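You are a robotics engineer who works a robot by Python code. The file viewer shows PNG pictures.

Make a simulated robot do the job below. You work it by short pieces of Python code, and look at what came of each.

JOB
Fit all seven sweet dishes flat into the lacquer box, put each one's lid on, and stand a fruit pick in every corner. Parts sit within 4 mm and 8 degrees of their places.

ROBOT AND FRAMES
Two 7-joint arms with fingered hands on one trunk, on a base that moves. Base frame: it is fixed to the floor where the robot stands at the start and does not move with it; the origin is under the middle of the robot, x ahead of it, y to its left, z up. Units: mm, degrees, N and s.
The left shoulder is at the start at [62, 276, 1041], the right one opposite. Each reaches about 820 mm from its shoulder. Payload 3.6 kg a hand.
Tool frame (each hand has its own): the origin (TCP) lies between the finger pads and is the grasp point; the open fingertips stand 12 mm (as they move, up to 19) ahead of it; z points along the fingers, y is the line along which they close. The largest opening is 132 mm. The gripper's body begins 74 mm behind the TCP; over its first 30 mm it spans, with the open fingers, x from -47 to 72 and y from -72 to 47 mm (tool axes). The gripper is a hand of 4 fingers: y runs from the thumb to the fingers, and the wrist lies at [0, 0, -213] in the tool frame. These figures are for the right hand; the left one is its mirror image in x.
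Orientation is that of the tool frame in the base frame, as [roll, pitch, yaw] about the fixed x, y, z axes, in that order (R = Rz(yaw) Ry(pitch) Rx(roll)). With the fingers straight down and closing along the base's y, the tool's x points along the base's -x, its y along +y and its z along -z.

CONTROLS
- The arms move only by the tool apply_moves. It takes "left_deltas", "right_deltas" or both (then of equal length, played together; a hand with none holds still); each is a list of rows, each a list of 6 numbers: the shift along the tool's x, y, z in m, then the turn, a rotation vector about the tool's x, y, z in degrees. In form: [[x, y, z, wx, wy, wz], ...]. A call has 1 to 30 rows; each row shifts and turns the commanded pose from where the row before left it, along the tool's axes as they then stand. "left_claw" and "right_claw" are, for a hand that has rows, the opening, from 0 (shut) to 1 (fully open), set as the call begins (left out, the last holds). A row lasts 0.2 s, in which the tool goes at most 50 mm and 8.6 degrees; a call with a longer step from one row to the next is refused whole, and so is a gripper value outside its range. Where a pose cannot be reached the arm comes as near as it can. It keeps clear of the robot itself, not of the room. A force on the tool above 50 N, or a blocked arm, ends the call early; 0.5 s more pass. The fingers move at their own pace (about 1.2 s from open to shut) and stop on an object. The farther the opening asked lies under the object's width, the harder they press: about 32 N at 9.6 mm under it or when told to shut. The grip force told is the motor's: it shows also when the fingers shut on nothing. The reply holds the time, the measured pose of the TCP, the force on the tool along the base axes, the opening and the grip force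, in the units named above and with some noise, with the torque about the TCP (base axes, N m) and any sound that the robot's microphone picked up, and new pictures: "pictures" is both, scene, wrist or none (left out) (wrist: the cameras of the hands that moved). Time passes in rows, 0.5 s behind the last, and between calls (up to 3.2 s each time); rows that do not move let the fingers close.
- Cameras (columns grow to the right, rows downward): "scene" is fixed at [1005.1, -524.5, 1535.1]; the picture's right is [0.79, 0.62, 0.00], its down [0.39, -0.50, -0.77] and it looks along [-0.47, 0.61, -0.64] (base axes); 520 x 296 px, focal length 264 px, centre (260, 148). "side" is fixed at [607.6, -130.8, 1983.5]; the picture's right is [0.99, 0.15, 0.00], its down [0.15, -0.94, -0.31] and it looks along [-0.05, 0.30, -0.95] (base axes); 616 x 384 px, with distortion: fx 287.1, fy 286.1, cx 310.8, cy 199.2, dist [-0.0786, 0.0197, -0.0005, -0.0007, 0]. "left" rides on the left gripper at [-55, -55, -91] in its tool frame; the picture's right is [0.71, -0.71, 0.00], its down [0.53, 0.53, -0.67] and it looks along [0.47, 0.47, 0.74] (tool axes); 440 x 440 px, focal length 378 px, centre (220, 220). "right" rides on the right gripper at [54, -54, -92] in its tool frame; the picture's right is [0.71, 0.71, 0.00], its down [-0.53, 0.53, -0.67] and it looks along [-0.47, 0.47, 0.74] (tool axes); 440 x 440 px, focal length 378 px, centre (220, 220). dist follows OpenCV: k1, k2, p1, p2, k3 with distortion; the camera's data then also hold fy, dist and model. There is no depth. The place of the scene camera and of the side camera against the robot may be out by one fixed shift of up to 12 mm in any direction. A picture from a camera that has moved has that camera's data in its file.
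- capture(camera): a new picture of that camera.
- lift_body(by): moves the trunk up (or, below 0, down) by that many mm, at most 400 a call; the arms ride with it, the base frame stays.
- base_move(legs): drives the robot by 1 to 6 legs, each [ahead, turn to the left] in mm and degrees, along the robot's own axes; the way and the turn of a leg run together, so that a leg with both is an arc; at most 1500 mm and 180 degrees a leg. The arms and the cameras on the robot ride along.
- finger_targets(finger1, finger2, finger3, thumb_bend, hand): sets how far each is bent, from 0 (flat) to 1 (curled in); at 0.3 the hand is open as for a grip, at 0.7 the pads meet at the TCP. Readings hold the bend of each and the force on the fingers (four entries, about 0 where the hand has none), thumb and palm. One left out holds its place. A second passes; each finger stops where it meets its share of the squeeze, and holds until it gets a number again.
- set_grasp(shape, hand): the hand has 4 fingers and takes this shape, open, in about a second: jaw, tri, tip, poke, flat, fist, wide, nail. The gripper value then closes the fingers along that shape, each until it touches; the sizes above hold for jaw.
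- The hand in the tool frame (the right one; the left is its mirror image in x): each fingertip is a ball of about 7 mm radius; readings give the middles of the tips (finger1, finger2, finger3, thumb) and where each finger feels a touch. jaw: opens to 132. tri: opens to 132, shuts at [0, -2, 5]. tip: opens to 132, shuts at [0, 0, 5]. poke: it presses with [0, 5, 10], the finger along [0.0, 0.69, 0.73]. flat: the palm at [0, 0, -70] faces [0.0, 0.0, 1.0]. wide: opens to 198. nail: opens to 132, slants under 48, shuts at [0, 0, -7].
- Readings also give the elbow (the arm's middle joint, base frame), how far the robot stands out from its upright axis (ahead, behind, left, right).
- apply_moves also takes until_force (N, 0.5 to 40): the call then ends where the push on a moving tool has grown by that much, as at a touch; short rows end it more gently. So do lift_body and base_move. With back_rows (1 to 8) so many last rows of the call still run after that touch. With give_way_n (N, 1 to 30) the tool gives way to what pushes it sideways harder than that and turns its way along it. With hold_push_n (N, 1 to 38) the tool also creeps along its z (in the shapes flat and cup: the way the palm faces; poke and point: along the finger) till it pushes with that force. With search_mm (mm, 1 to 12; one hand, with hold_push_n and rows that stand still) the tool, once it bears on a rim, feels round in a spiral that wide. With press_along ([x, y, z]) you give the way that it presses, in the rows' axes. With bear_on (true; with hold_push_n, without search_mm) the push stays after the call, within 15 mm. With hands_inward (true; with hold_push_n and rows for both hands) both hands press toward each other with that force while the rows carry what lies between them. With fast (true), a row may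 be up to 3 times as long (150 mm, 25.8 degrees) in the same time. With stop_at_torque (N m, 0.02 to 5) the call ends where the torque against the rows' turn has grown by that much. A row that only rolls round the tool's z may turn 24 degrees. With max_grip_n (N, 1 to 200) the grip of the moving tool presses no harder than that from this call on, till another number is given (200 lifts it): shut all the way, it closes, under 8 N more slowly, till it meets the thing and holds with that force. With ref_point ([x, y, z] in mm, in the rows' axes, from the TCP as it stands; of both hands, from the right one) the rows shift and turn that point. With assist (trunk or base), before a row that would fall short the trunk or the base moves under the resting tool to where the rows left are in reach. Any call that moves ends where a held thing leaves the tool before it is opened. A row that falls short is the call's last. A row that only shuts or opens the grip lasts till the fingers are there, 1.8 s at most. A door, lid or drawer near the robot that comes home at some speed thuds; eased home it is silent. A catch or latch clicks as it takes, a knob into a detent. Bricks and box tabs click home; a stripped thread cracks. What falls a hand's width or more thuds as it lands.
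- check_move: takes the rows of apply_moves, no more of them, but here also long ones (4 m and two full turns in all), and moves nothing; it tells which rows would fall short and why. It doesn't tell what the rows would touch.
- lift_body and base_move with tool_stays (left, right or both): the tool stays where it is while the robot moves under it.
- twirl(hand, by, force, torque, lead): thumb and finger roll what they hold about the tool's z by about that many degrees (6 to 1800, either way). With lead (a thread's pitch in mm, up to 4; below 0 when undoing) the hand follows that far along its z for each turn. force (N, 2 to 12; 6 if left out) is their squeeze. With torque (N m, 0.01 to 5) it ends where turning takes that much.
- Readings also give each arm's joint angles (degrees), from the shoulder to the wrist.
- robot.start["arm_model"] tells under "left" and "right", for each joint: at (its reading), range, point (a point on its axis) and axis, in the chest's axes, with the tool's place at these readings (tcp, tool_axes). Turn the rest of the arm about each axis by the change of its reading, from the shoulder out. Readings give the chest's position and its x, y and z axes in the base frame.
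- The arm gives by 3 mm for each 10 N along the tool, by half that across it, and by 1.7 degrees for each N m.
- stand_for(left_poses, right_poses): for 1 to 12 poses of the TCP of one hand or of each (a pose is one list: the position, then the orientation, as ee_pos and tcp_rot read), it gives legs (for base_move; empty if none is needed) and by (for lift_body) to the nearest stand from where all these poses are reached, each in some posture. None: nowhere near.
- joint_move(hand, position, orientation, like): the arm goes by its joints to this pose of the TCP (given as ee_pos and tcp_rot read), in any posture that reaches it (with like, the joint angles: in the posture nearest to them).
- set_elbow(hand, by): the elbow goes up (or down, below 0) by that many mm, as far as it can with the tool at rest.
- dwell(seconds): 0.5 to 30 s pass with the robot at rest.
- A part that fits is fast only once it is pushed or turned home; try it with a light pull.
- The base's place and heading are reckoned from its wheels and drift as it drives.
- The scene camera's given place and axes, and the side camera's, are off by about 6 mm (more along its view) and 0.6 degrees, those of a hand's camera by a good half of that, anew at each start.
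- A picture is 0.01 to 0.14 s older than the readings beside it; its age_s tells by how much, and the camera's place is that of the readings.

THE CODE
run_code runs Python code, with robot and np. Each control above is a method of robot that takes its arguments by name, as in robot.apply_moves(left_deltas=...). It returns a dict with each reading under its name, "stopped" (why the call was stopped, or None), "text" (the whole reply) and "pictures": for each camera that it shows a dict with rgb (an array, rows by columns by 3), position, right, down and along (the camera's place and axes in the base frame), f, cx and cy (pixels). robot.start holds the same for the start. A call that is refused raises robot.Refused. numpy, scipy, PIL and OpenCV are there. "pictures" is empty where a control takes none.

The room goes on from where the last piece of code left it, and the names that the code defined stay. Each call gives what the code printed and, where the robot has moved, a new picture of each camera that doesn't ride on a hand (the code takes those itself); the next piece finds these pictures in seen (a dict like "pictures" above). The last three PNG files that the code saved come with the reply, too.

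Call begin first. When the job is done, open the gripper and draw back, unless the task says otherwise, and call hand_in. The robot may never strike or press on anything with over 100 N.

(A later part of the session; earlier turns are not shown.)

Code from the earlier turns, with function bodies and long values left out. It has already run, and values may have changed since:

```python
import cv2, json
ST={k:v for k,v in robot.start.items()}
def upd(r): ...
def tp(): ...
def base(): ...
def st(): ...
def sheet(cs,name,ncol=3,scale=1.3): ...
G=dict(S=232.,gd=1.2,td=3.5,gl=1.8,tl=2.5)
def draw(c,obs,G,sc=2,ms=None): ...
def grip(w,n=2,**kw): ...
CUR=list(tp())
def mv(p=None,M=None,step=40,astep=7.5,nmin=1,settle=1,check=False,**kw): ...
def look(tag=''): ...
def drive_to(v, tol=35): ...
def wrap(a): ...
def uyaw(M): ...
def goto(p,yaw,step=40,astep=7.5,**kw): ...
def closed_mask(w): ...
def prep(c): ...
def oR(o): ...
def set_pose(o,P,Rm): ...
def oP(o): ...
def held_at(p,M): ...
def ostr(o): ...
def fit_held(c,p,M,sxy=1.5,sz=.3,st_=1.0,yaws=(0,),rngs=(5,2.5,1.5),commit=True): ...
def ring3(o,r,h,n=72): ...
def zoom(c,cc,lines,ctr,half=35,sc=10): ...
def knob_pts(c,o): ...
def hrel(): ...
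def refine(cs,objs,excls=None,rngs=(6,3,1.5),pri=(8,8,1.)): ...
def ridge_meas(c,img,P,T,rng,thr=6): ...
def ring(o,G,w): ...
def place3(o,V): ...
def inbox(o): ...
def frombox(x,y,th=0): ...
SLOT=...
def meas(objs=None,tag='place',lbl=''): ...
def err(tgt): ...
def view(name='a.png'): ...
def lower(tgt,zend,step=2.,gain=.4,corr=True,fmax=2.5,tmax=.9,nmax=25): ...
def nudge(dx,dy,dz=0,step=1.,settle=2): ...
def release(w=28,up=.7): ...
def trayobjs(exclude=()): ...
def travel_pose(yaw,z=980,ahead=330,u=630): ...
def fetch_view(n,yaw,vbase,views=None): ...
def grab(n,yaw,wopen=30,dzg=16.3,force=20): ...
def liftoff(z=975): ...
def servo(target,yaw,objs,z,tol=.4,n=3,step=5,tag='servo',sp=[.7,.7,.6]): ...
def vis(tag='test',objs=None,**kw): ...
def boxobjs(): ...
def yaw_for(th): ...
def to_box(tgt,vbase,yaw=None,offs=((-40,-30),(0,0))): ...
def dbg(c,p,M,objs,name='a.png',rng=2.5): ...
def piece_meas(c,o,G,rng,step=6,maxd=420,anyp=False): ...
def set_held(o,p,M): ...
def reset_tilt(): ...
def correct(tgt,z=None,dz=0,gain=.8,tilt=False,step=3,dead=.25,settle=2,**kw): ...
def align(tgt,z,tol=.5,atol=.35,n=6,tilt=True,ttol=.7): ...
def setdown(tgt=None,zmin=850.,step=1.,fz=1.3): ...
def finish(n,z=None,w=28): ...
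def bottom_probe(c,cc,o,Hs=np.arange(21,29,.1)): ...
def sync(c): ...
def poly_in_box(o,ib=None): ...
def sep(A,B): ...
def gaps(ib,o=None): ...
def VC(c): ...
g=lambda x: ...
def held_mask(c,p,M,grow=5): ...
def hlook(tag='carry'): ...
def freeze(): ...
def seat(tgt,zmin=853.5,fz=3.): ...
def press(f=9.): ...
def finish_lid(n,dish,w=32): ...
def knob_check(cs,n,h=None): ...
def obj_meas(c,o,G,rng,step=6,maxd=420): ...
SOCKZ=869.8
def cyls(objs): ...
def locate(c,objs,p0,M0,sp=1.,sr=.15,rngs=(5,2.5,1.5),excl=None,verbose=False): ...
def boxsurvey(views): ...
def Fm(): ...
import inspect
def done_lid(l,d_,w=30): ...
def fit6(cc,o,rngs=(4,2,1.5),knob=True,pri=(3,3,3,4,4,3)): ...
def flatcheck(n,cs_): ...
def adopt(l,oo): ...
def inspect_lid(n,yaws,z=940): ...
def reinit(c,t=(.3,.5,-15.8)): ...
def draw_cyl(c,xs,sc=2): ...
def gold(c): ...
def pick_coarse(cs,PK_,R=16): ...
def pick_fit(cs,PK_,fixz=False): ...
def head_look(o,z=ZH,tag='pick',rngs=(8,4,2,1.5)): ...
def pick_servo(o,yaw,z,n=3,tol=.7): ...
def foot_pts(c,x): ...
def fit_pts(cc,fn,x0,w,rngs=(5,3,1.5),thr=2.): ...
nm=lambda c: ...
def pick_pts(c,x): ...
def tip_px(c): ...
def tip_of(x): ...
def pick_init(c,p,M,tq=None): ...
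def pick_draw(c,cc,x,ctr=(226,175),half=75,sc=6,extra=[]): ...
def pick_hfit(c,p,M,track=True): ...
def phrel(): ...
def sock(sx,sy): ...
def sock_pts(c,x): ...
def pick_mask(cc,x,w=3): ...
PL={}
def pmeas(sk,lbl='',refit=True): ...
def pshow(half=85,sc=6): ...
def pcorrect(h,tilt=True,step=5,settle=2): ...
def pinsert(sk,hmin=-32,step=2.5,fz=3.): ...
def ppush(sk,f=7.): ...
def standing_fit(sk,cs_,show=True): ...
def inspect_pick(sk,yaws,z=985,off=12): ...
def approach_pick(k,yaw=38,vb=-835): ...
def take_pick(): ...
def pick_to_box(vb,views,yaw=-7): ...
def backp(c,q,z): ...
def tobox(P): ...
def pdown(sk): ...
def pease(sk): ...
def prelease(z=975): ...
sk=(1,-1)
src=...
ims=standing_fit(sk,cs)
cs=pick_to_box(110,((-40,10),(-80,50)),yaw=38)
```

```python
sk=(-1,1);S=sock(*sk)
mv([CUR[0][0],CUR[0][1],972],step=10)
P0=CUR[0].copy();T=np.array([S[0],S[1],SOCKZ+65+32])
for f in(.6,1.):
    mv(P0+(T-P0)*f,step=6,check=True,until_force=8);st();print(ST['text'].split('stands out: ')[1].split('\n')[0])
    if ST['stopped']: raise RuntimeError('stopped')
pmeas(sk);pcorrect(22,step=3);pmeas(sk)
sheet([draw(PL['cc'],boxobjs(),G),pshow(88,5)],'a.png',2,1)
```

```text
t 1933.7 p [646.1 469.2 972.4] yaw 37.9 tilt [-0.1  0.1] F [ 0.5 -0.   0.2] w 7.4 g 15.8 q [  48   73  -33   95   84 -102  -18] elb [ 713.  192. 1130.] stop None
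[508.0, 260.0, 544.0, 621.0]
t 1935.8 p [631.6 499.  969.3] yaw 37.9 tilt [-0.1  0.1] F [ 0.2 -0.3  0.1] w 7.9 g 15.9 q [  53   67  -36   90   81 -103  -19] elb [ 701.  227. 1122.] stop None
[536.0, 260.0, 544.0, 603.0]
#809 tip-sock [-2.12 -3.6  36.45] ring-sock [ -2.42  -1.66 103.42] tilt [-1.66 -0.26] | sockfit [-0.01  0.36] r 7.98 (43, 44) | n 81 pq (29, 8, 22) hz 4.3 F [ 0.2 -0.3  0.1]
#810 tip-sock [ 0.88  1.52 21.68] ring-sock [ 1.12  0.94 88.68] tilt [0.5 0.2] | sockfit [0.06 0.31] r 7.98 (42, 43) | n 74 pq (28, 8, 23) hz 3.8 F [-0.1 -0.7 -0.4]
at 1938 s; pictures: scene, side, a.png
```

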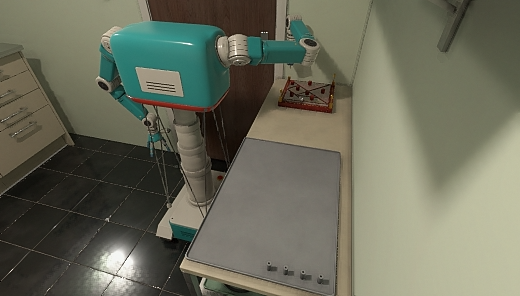

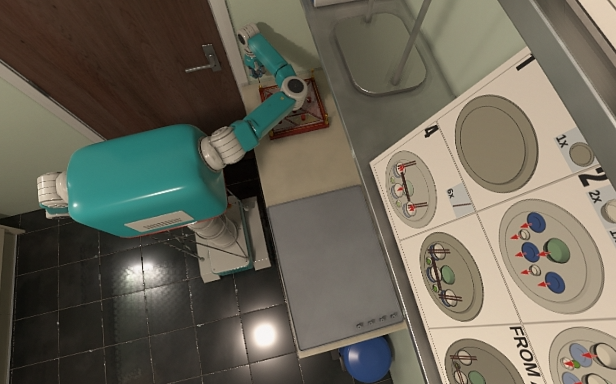

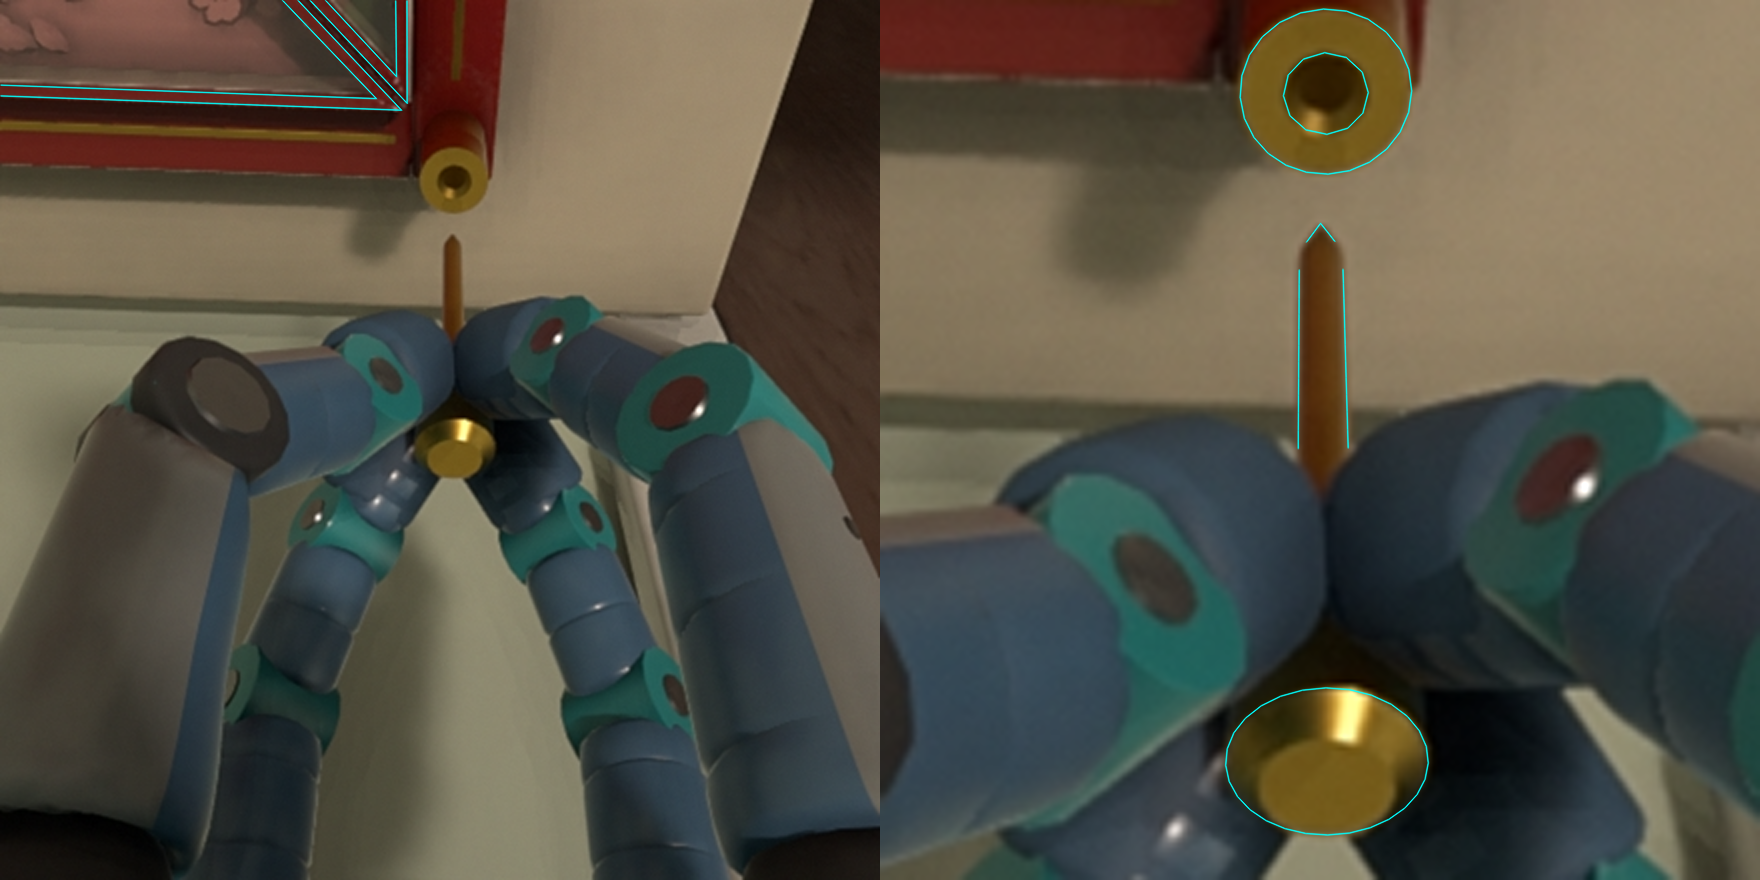

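```python
pdown(sk);st()
```

```text
#811 tip-sock [ 0.11  0.06 15.05] ring-sock [ 0.37 -0.48 82.05] tilt [0.46 0.22] | sockfit [0.04 0.37] r 7.97 (41, 42) | n 77 pq (31, 8, 23) hz 3.9 F [-0.3 -0.3  0.8]
#812 tip-sock [0.14 0.53 8.57] ring-sock [3.700e-01 5.000e-02 7.557e+01] tilt [0.41 0.2 ] | sockfit [0.03 0.37] r 7.99 (37, 38) | n 74 pq ('kept', 32, 8, 22) hz 3.9 F [-0.2  0.4  0.8]
#813 tip-sock [ 0.52 -0.42  2.84] ring-sock [ 0.81 -0.87 69.84] tilt [0.39 0.24] | sockfit [-0.03  0.31] r 7.99 (33, 34) | n 77 pq ('kept', 27, 4, 23) hz 3.9 F [0.6 0.5 0.4]
#814 tip-sock [ 0.2  -0.29 -0.81] ring-sock [ 0.4  -0.7  66.19] tilt [0.35 0.17] | sockfit [-0.06  0.23] r 7.92 (33, 35) | n 80 pq ('kept', 28, 6, 23) hz 3.9 F [-0.   0.2  0.1]
#815 tip-sock [ 0.23  0.67 -3.17] ring-sock [ 0.45  0.13 63.82] tilt [0.46 0.19] | sockfit [0.02 0.27] r 7.91 (34, 35) | n 78 pq ('kept', 28, 5, 23) hz 3.9 F [ 0.7  0.1 -0.5]
#816 tip-sock [ 0.46  0.32 -5.85] ring-sock [ 0.66 -0.27 61.15] tilt [0.51 0.17] | sockfit [-0.02  0.18] r 7.89 (29, 33) | n 80 pq ('kept', 24, 4, 22) hz 3.9 F [ 0.1 -0.  -0.4]
#817 tip-sock [-0.17 -0.24 -8.62] ring-sock [ 5.000e-02 -7.500e-01  5.838e+01] tilt [0.43 0.19] | sockfit [-0.01  0.2 ] r 7.88 (32, 35) | n 77 pq ('kept', 18, 3, 23) hz 3.9 F [-0.5  0.1 -0.3]
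#818 tip-sock [  0.62   0.41 -10.57] ring-sock [ 8.200e-01 -1.000e-02  5.643e+01] tilt [0.36 0.17] | sockfit [0.01 0.19] r 7.92 (29, 32) | n 77 pq ('kept', 18, 4, 22) hz 3.9 F [-0.3 -1.4  0.4]
#819 tip-sock [  0.16   0.59 -13.92] ring-sock [ 0.35  0.06 53.07] tilt [0.45 0.17] | sockfit [-0.07  0.14] r 7.91 (28, 30) | n 77 pq ('kept', 18, 3, 20) hz 3.9 F [ 0.5 -0.6  0.5]
#820 tip-sock [ -0.5    0.37 -15.44] ring-sock [-0.29 -0.18 51.55] tilt [0.47 0.18] | sockfit [0.03 0.21] r 7.93 (24, 27) | n 74 pq ('kept', 19, 5, 23) hz 3.9 F [ 0.4 -0.4 -0.2]
#821 tip-sock [  0.04   0.69 -18.7 ] ring-sock [ 0.22  0.22 48.29] tilt [0.41 0.15] | sockfit [-0.07  0.18] r 7.95 (26, 27) | n 76 pq ('kept', 13, 3, 24) hz 3.9 F [-0.4 -0.2 -0.4]
#822 tip-sock [  0.19   0.35 -19.7 ] ring-sock [ 0.38 -0.13 47.3 ] tilt [0.42 0.16] | sockfit [-0.1   0.17] r 7.92 (19, 23) | n 74 pq ('kept', 16, 3, 23) hz 3.9 F [ 0.5 -0.3  0.5]
#823 tip-sock [  0.41  -0.35 -19.87] ring-sock [ 0.52 -0.81 47.13] tilt [0.4 0.1] | sockfit [0.04 0.27] r 7.98 (19, 22) | n 75 pq ('kept', 9, 0, 23) hz 3.9 F [-0.1 -0.5  0.4]
#824 tip-sock [ -0.46   0.96 -22.01] ring-sock [-0.27  0.49 44.99] tilt [0.4  0.16] | sockfit [-0.06  0.22] r 7.96 (22, 23) | n 75 pq ('kept', 14, 0, 23) hz 3.9 F [ 0.1 -0.7 -0.2]
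#825 tip-sock [ -1.23   0.64 -23.48] ring-sock [-1.07  0.16 43.52] tilt [0.41 0.14] | sockfit [-0.02  0.3 ] r 7.97 (19, 20) | n 78 pq ('kept', 10, 0, 23) hz 3.9 F [ 0.2 -0.6  1. ]
OFF [633.96 502.74 909.8 ] yaw 37.81 tilt [1.32 0.26] wanted [633.35 502.39 904.57] yaw 37.97 tilt [1.27 0.32]
#826 tip-sock [ -0.23   1.42 -23.87] ring-sock [-0.15  0.92 43.12] tilt [0.43 0.07] | sockfit [-0.09  0.17] r 7.92 (19, 20) | n 75 pq ('kept', 11, 0, 22) hz 3.9 F [-0.5  0.6  1.8]
#827 tip-sock [ -0.57   0.43 -23.08] ring-sock [-0.37 -0.28 43.92] tilt [0.61 0.17] | sockfit [0.1  0.43] r 8.02 (17, 19) | n 74 pq ('kept', 11, 0, 22) hz 3.9 F [ 0.3 -0.7  4.9]
force
t 1960.2 p [633.6 502.8 908.5] yaw 37.9 tilt [1.5 0.2] F [ 0.3 -0.7  4.9] w 7.9 g 15.8 q [ 47  66 -37  89  77 -95 -20] elb [ 700.  214. 1094.] stop None
at 1960 s; pictures: scene, side, a.png
```

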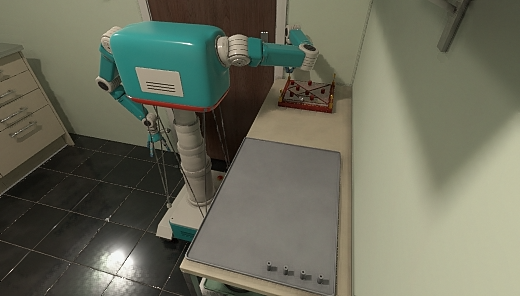

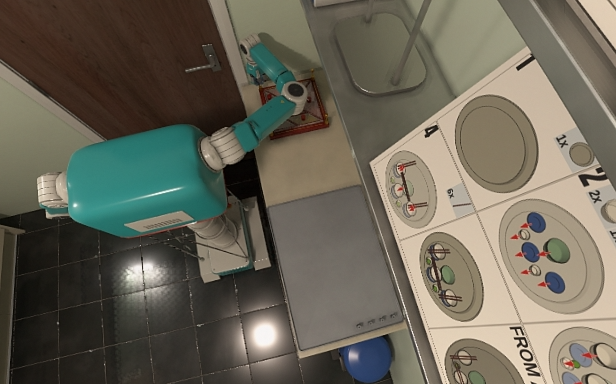

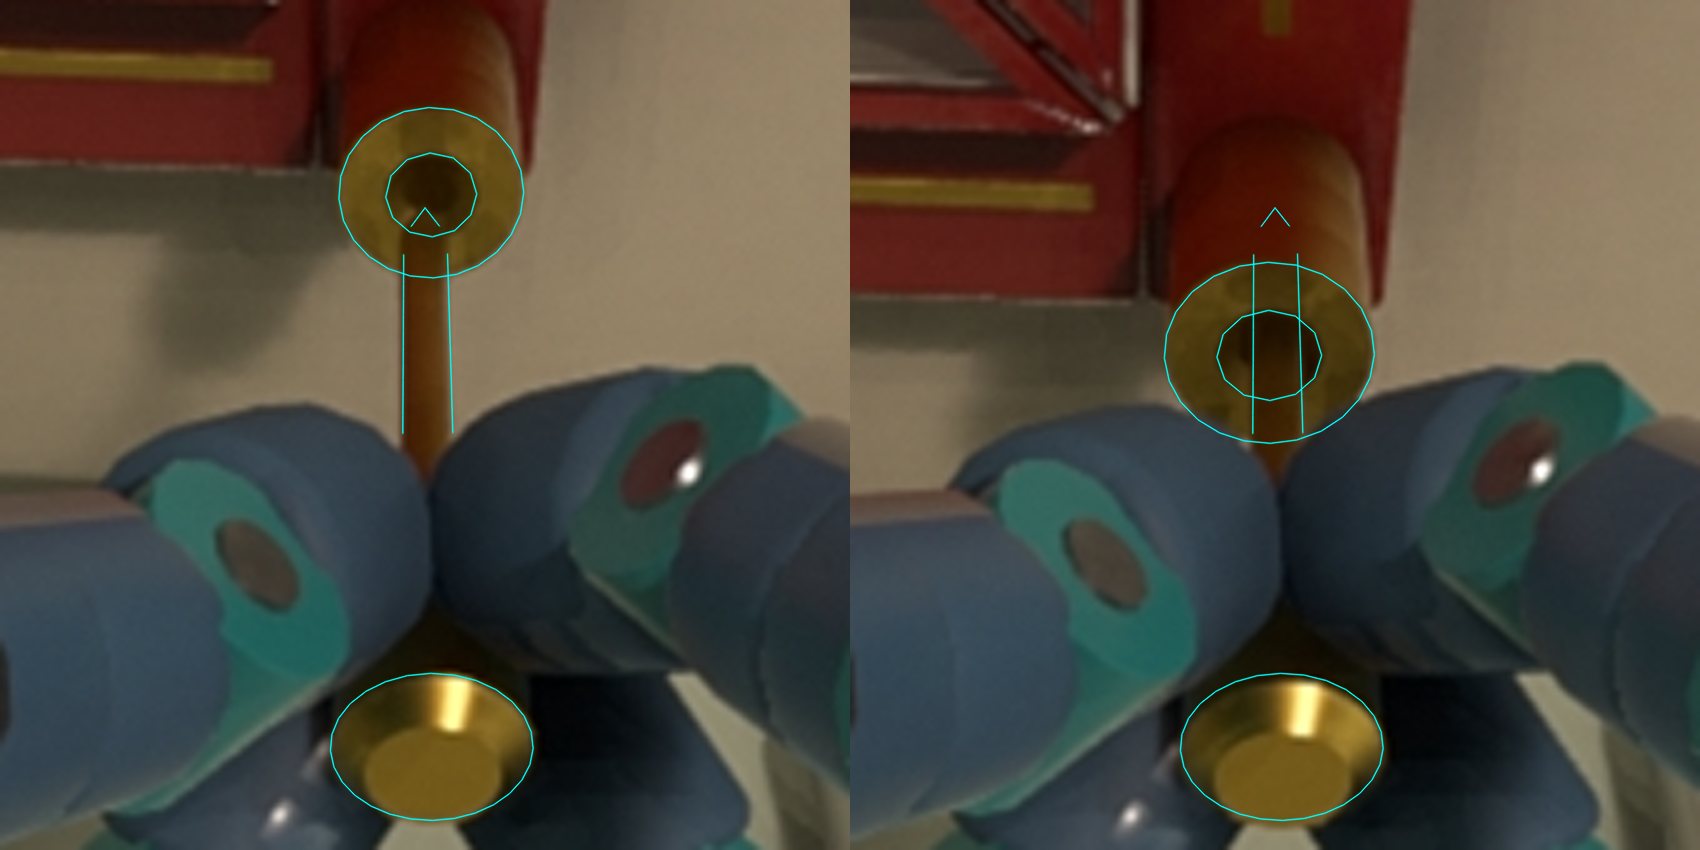

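```python
pease(sk);c5=prelease()
cs=inspect_pick(sk,(38,-20,100),z=980,off=25);st()
T=frombox(-40,20,0);goto([T[0],T[1],1000],38,step=15);grip(132,4);st()
```

```text
eased #828 tip-sock [ -0.19   0.43 -23.38] ring-sock [ 0.000e+00 -3.000e-02  4.362e+01] tilt [0.39 0.16] | sockfit [0.05 0.38] r 7.97 (18, 20) | n 77 pq ('kept', 7, 0, 23) hz 3.9 F [-0.3  0.7  0.6]
released 35.1 [0.1, 0.0, 0.0, 0.0, 0.0, 0.0] [-0.5 -0.1 -0.8]
OFF [609.53 491.27 975.  ] yaw -19.80 tilt [-0.35 -0.09] wanted [609.91 491.11 980.  ] yaw -20.00 tilt [0. 0.]
(-1, 1) head-socket [-1.24  0.2  43.76] lean 1.25 mm 1.1 deg res 0.13021533145404507 3 sock [-0.01  0.51 -0.35] (112, 123)
t 1978.7 p [654.7 486.9 981.9] yaw 99.7 tilt [-0.3 -0.1] F [ 0.4 -0.7 -0.5] w 35.2 g 0.0 q [  56   74  -42   90   87 -100  -83] elb [ 712.  206. 1150.] stop None
t 1983.0 p [ 702.7  385.4 1001.2] yaw 38.2 tilt [ 0.3 -0.2] F [ 0.5 -0.3  0. ] w 131.6 g 0.1 q [ 39  97 -34 104  99 -90 -27] elb [ 729.   95. 1212.] stop None
at 1983 s; pictures: scene, side, a.png
```

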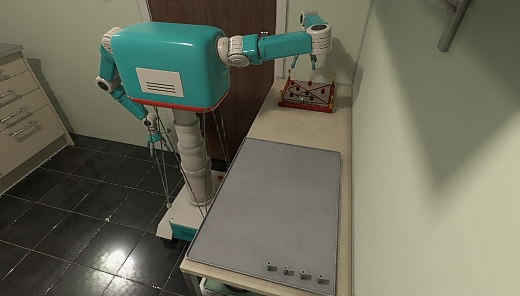

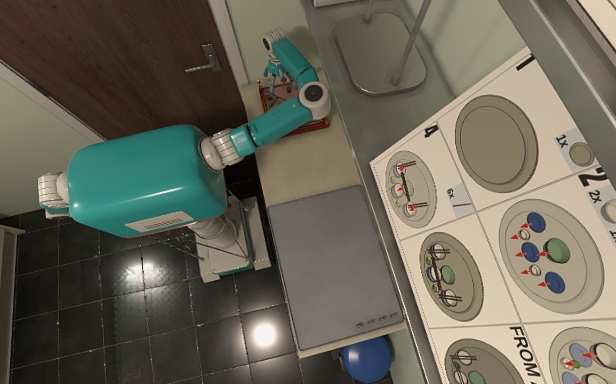

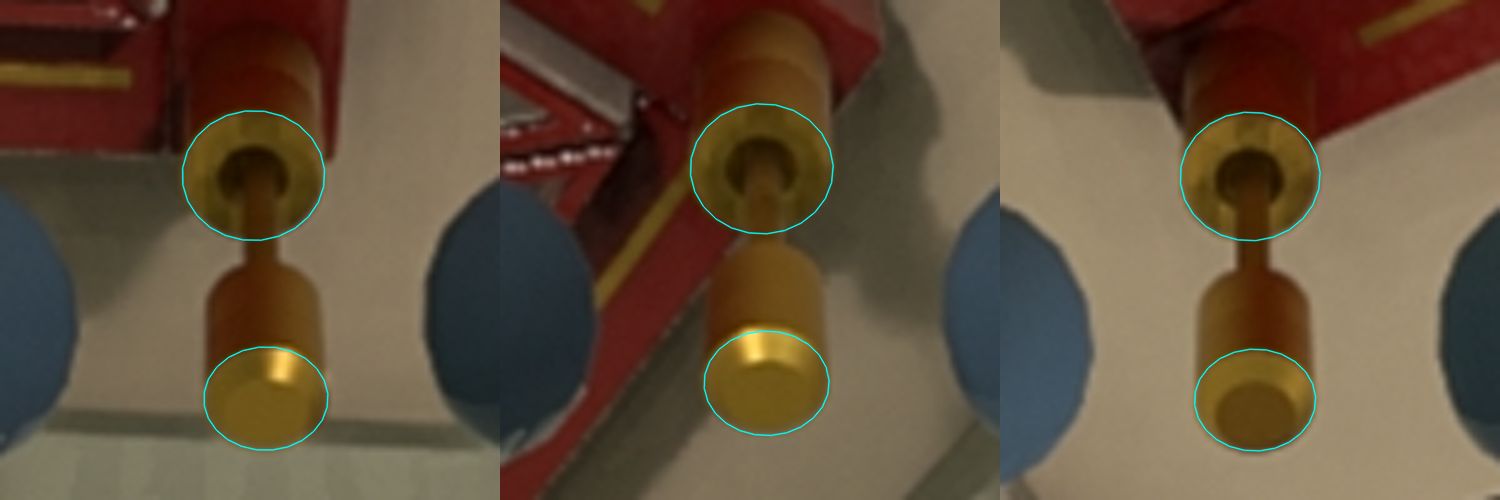

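```python
cs=[]
for bx,by,y in((60,60,-7),(30,75,-55),(70,20,38),(0,0,38),(-10,-10,-7),(0,-10,-55),(10,0,-100),(-10,20,83),(0,0,128),(10,10,168)):
    T=frombox(bx,by,0);goto([T[0],T[1],985],y,step=20);cs.append(look('final'))
st();refine(cs,boxobjs())
for c in cs: c['vis']=locate(c,boxobjs(),*c['vis'],sp=.7,sr=.07,rngs=(3,1.5))[:2]
sync(cs[-1]);FIN={}
for n in('La','Lb','Lm','Lp','Lq','Ls1','Ls2'):
    oo=flatcheck(n,cs);FIN[n]=oo;print('    in box',np.round(inbox(oo),2))
print(SLOT)
ims=standing_fit((1,1),cs[:3]);sheet(ims,'b.png',3,1)
sheet([cs[k]['rgb'] for k in(3,4,5,6,7,9)],'a.png',3,1.35)
```

```text
t 2005.6 p [750.5 366.2 983.3] yaw 168.1 tilt [ 0. -0.] F [0.5 0.7 0.1] w 131.6 g 0.0 q [  27  100  -28   98  100  -86 -166] elb [ 731.   78. 1213.] stop None
refine [ 0.46 -0.71 -0.04] sd [0.18 0.18 0.03] pts [(204, 209), (205, 205), (232, 233), (315, 316), (375, 376), (325, 328), (321, 328), (293, 299), (335, 342), (358, 369)] max corr [0.87 0.73 0.71 0.12 0.13 0.08]
La (814.34 344.07 856.04) th -54.36 tilt(-0.09 0.01) d [-0.04  0.03 -0.16 -0.1   0.   -0.12] sd [0.09 0.05 0.16 0.17 0.14 0.04] (581, 582) corner z [856.04 856.23 855.86]
    in box [ 7.767e+01  2.000e-02 -4.521e+01]
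Lb (749.69 433.53 856.31) th 36.02 tilt(0.13 0.35) d [-0.16  0.01  0.11  0.12  0.34  0.18] sd [0.06 0.07 0.15 0.13 0.17 0.04] (621, 621) corner z [856.21 855.63 857.09]
    in box [-0.38 78.07 45.16]
Lm (648.83 292.64 856.29) th -9.42 tilt(0.72 -0.58) d [ 0.07  0.31  0.09  0.71 -0.59 -0.07] sd [0.22 0.3  0.55 0.8  1.1  0.08] (276, 282) corner z [855.46 856.35 857.04]
    in box [-77.57 -77.07  -0.27]
Lp (752.59 266.10 856.28) th -8.98 tilt(0.02 0.08) d [ 0.08 -0.07  0.08  0.01  0.07 -0.02] sd [0.1  0.1  0.22 0.57 0.24 0.1 ] (267, 273) corner z [856.31 856.16 856.24 856.4 ]
    in box [ 29.1  -86.78   0.17]
Lq (681.86 365.47 856.47) th -53.71 tilt(-0.16 0.10) d [ 0.14  0.09  0.27 -0.17  0.09  0.04] sd [0.06 0.07 0.2  0.39 0.32 0.1 ] (349, 357) corner z [856.54 856.64 856.39 856.3 ]
    in box [-56.53   0.09 -44.56]
Ls1 (652.17 429.60 856.52) th 126.20 tilt(-0.17 -0.00) d [ 0.12 -0.14  0.32 -0.18 -0.01  0.03] sd [0.14 0.13 0.28 0.66 0.44 0.18] (265, 269) corner z [856.54 856.36 856.67]
    in box [-96.03  58.68 135.35]
Ls2 (730.59 317.92 856.25) th -144.45 tilt(0.21 0.45) d [-0.03  0.05  0.05  0.2   0.44  0.03] sd [0.06 0.05 0.14 0.35 0.37 0.11] (283, 290) corner z [856.34 856.67 855.74]
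    in box [  -0.86  -39.11 -135.3 ]
{'Ltop': (0, np.float64(77.14695455729259), 45), 'Lright': (np.float64(77.14695455729259), 0, -45), 'M': (np.float64(-77.14695455729259), np.float64(-77.14695455729259), 0), 'Sleft': (np.float64(-96.43369319661574), np.float64(57.86021591796944), 135), 'Q': (np.float64(-57.86021591796944), 0, 45), 'Smid': (0, np.float64(-38.573477278646294), -135), 'P': (np.float64(28.93010795898472), np.float64(-86.79032387695416), 0)}
(1, 1) head-socket [-1.81  0.55 44.04] lean 1.89 mm 1.6 deg res 0.21751356302903652 3 sock [ 0.77  0.19 -0.91] (115, 130)
at 2006 s; pictures: scene, side, b.png, a.png
```

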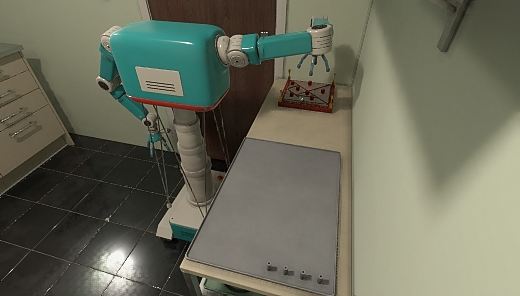

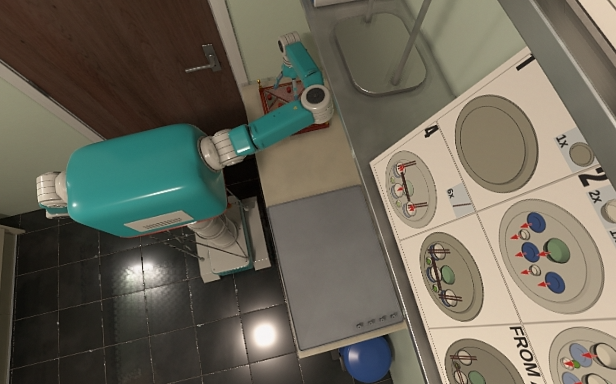

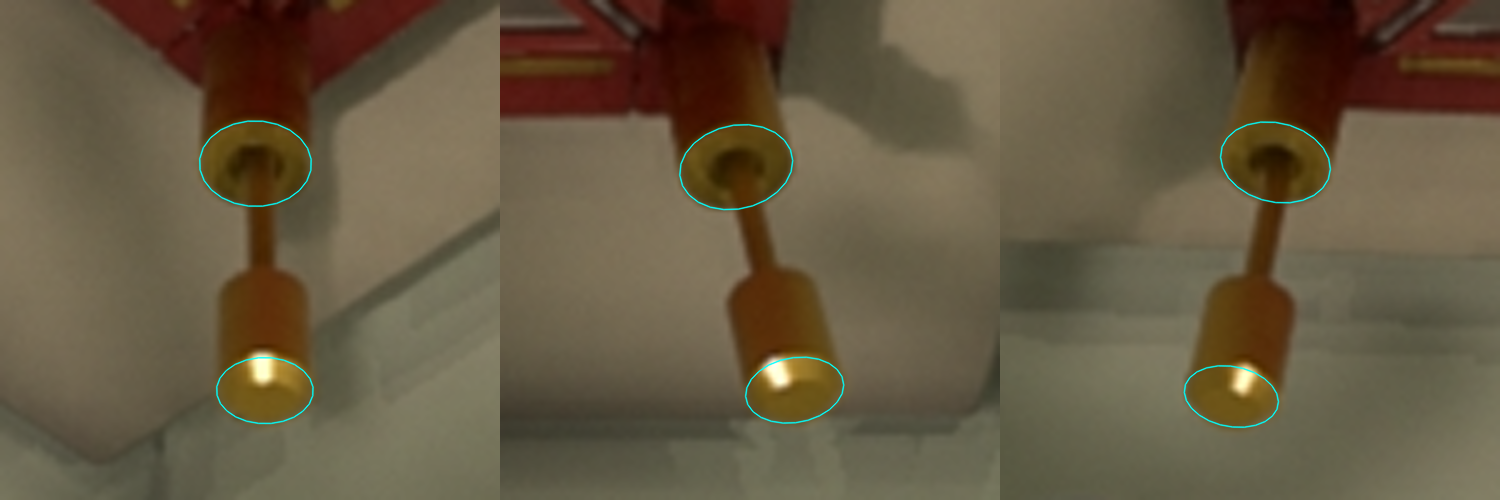

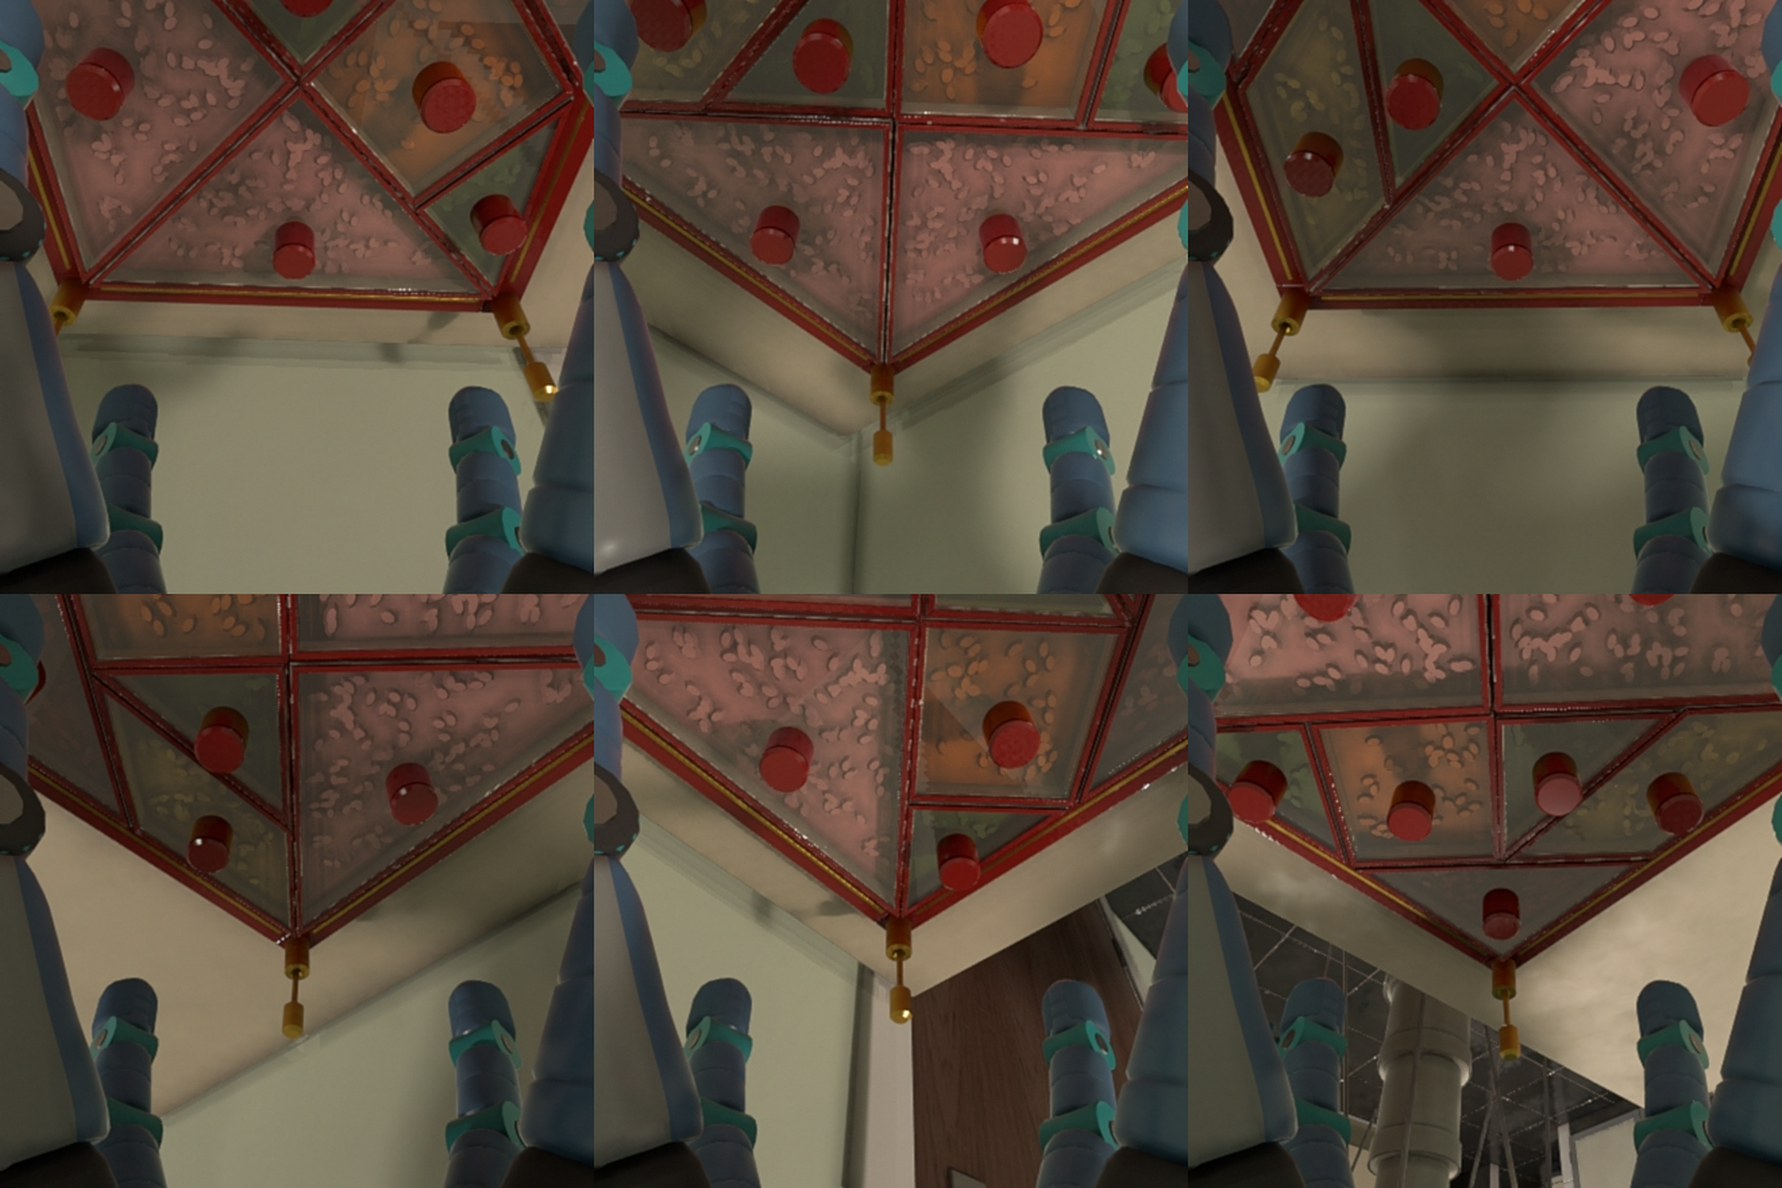

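```python
goto([670,base()[1]+300,1015],40,step=20);drive_to(-380);goto([540,base()[1]+330,1030],20,step=25);upd(robot.dwell(seconds=2));st()
sc_=robot.capture(camera='scene')['pictures']['scene'];sd_=robot.capture(camera='side')['pictures']['side']
a=cv2.resize(sc_['rgb'][45:145,255:355],None,fx=8,fy=8,interpolation=cv2.INTER_CUBIC);b=cv2.resize(sd_['rgb'][55:155,245:345],None,fx=8,fy=8,interpolation=cv2.INTER_CUBIC)
sheet([a,b],'a.png',2,1)
```

```text
base [  64.5 -372.3   80.4] map [  72.8 -379.8   88.6]
t 2016.5 p [ 540.7  -42.9 1030.9] yaw 19.9 tilt [0.3 0. ] F [ 0.1 -0.4 -0.3] w 131.6 g 0.0 q [  52   85  -34  110   97 -102    9] elb [ 651. -301. 1186.] stop None
at 2016 s; pictures: scene, side, a.png
```

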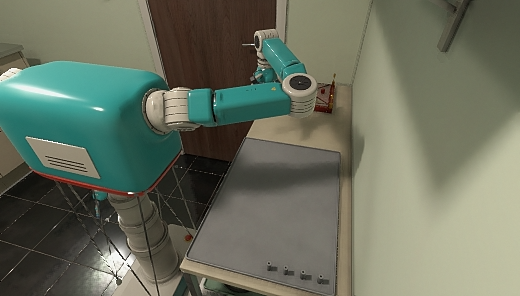

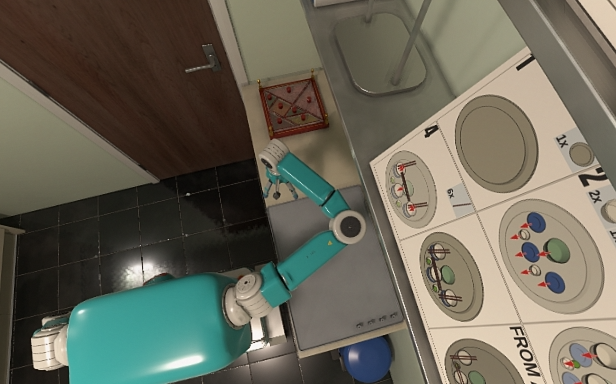

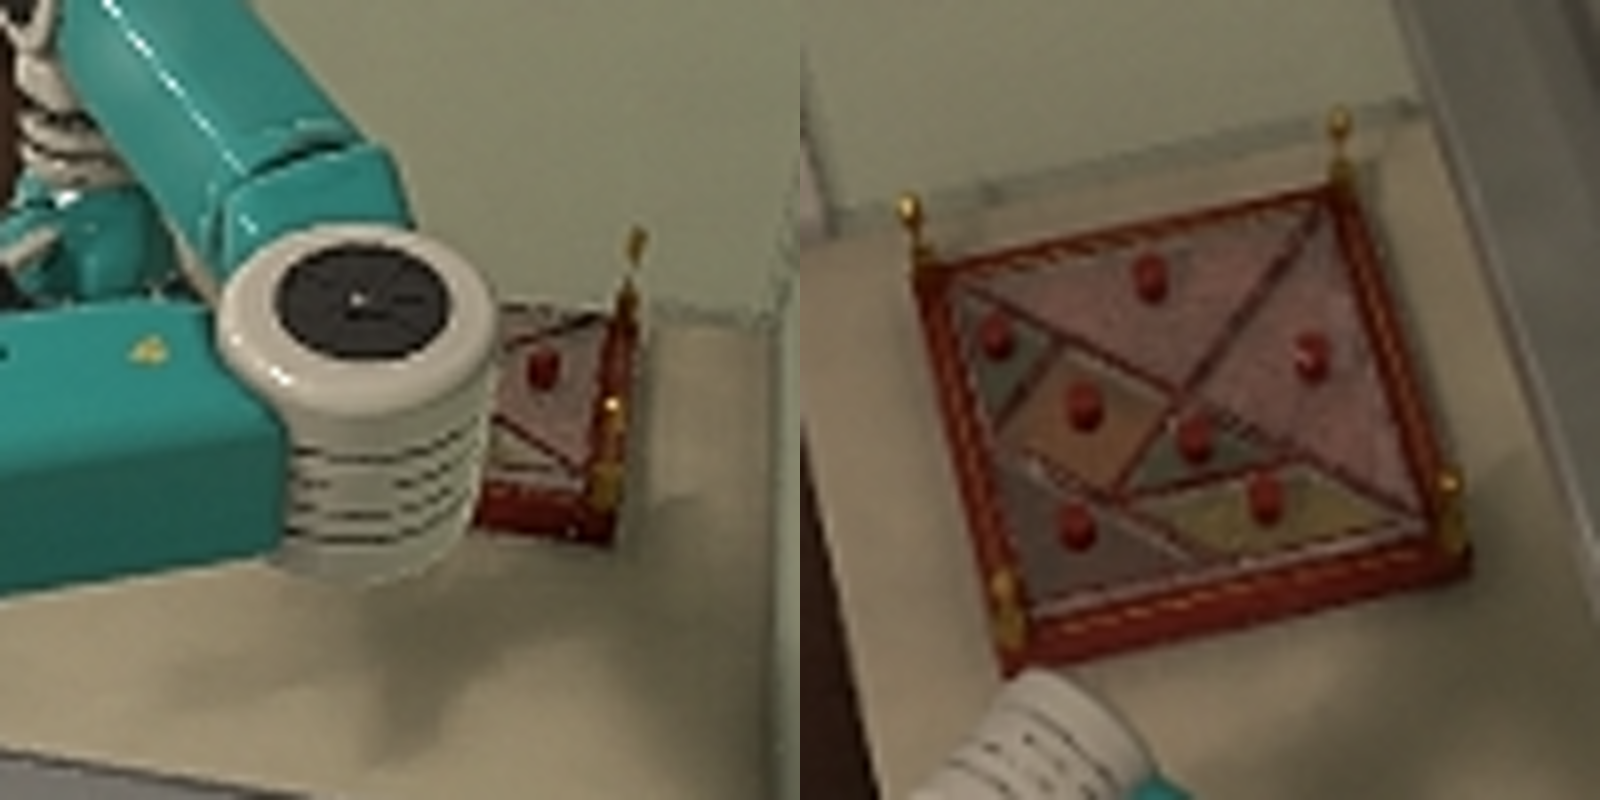

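Request:
hand_in()

```text
Handed in.
```

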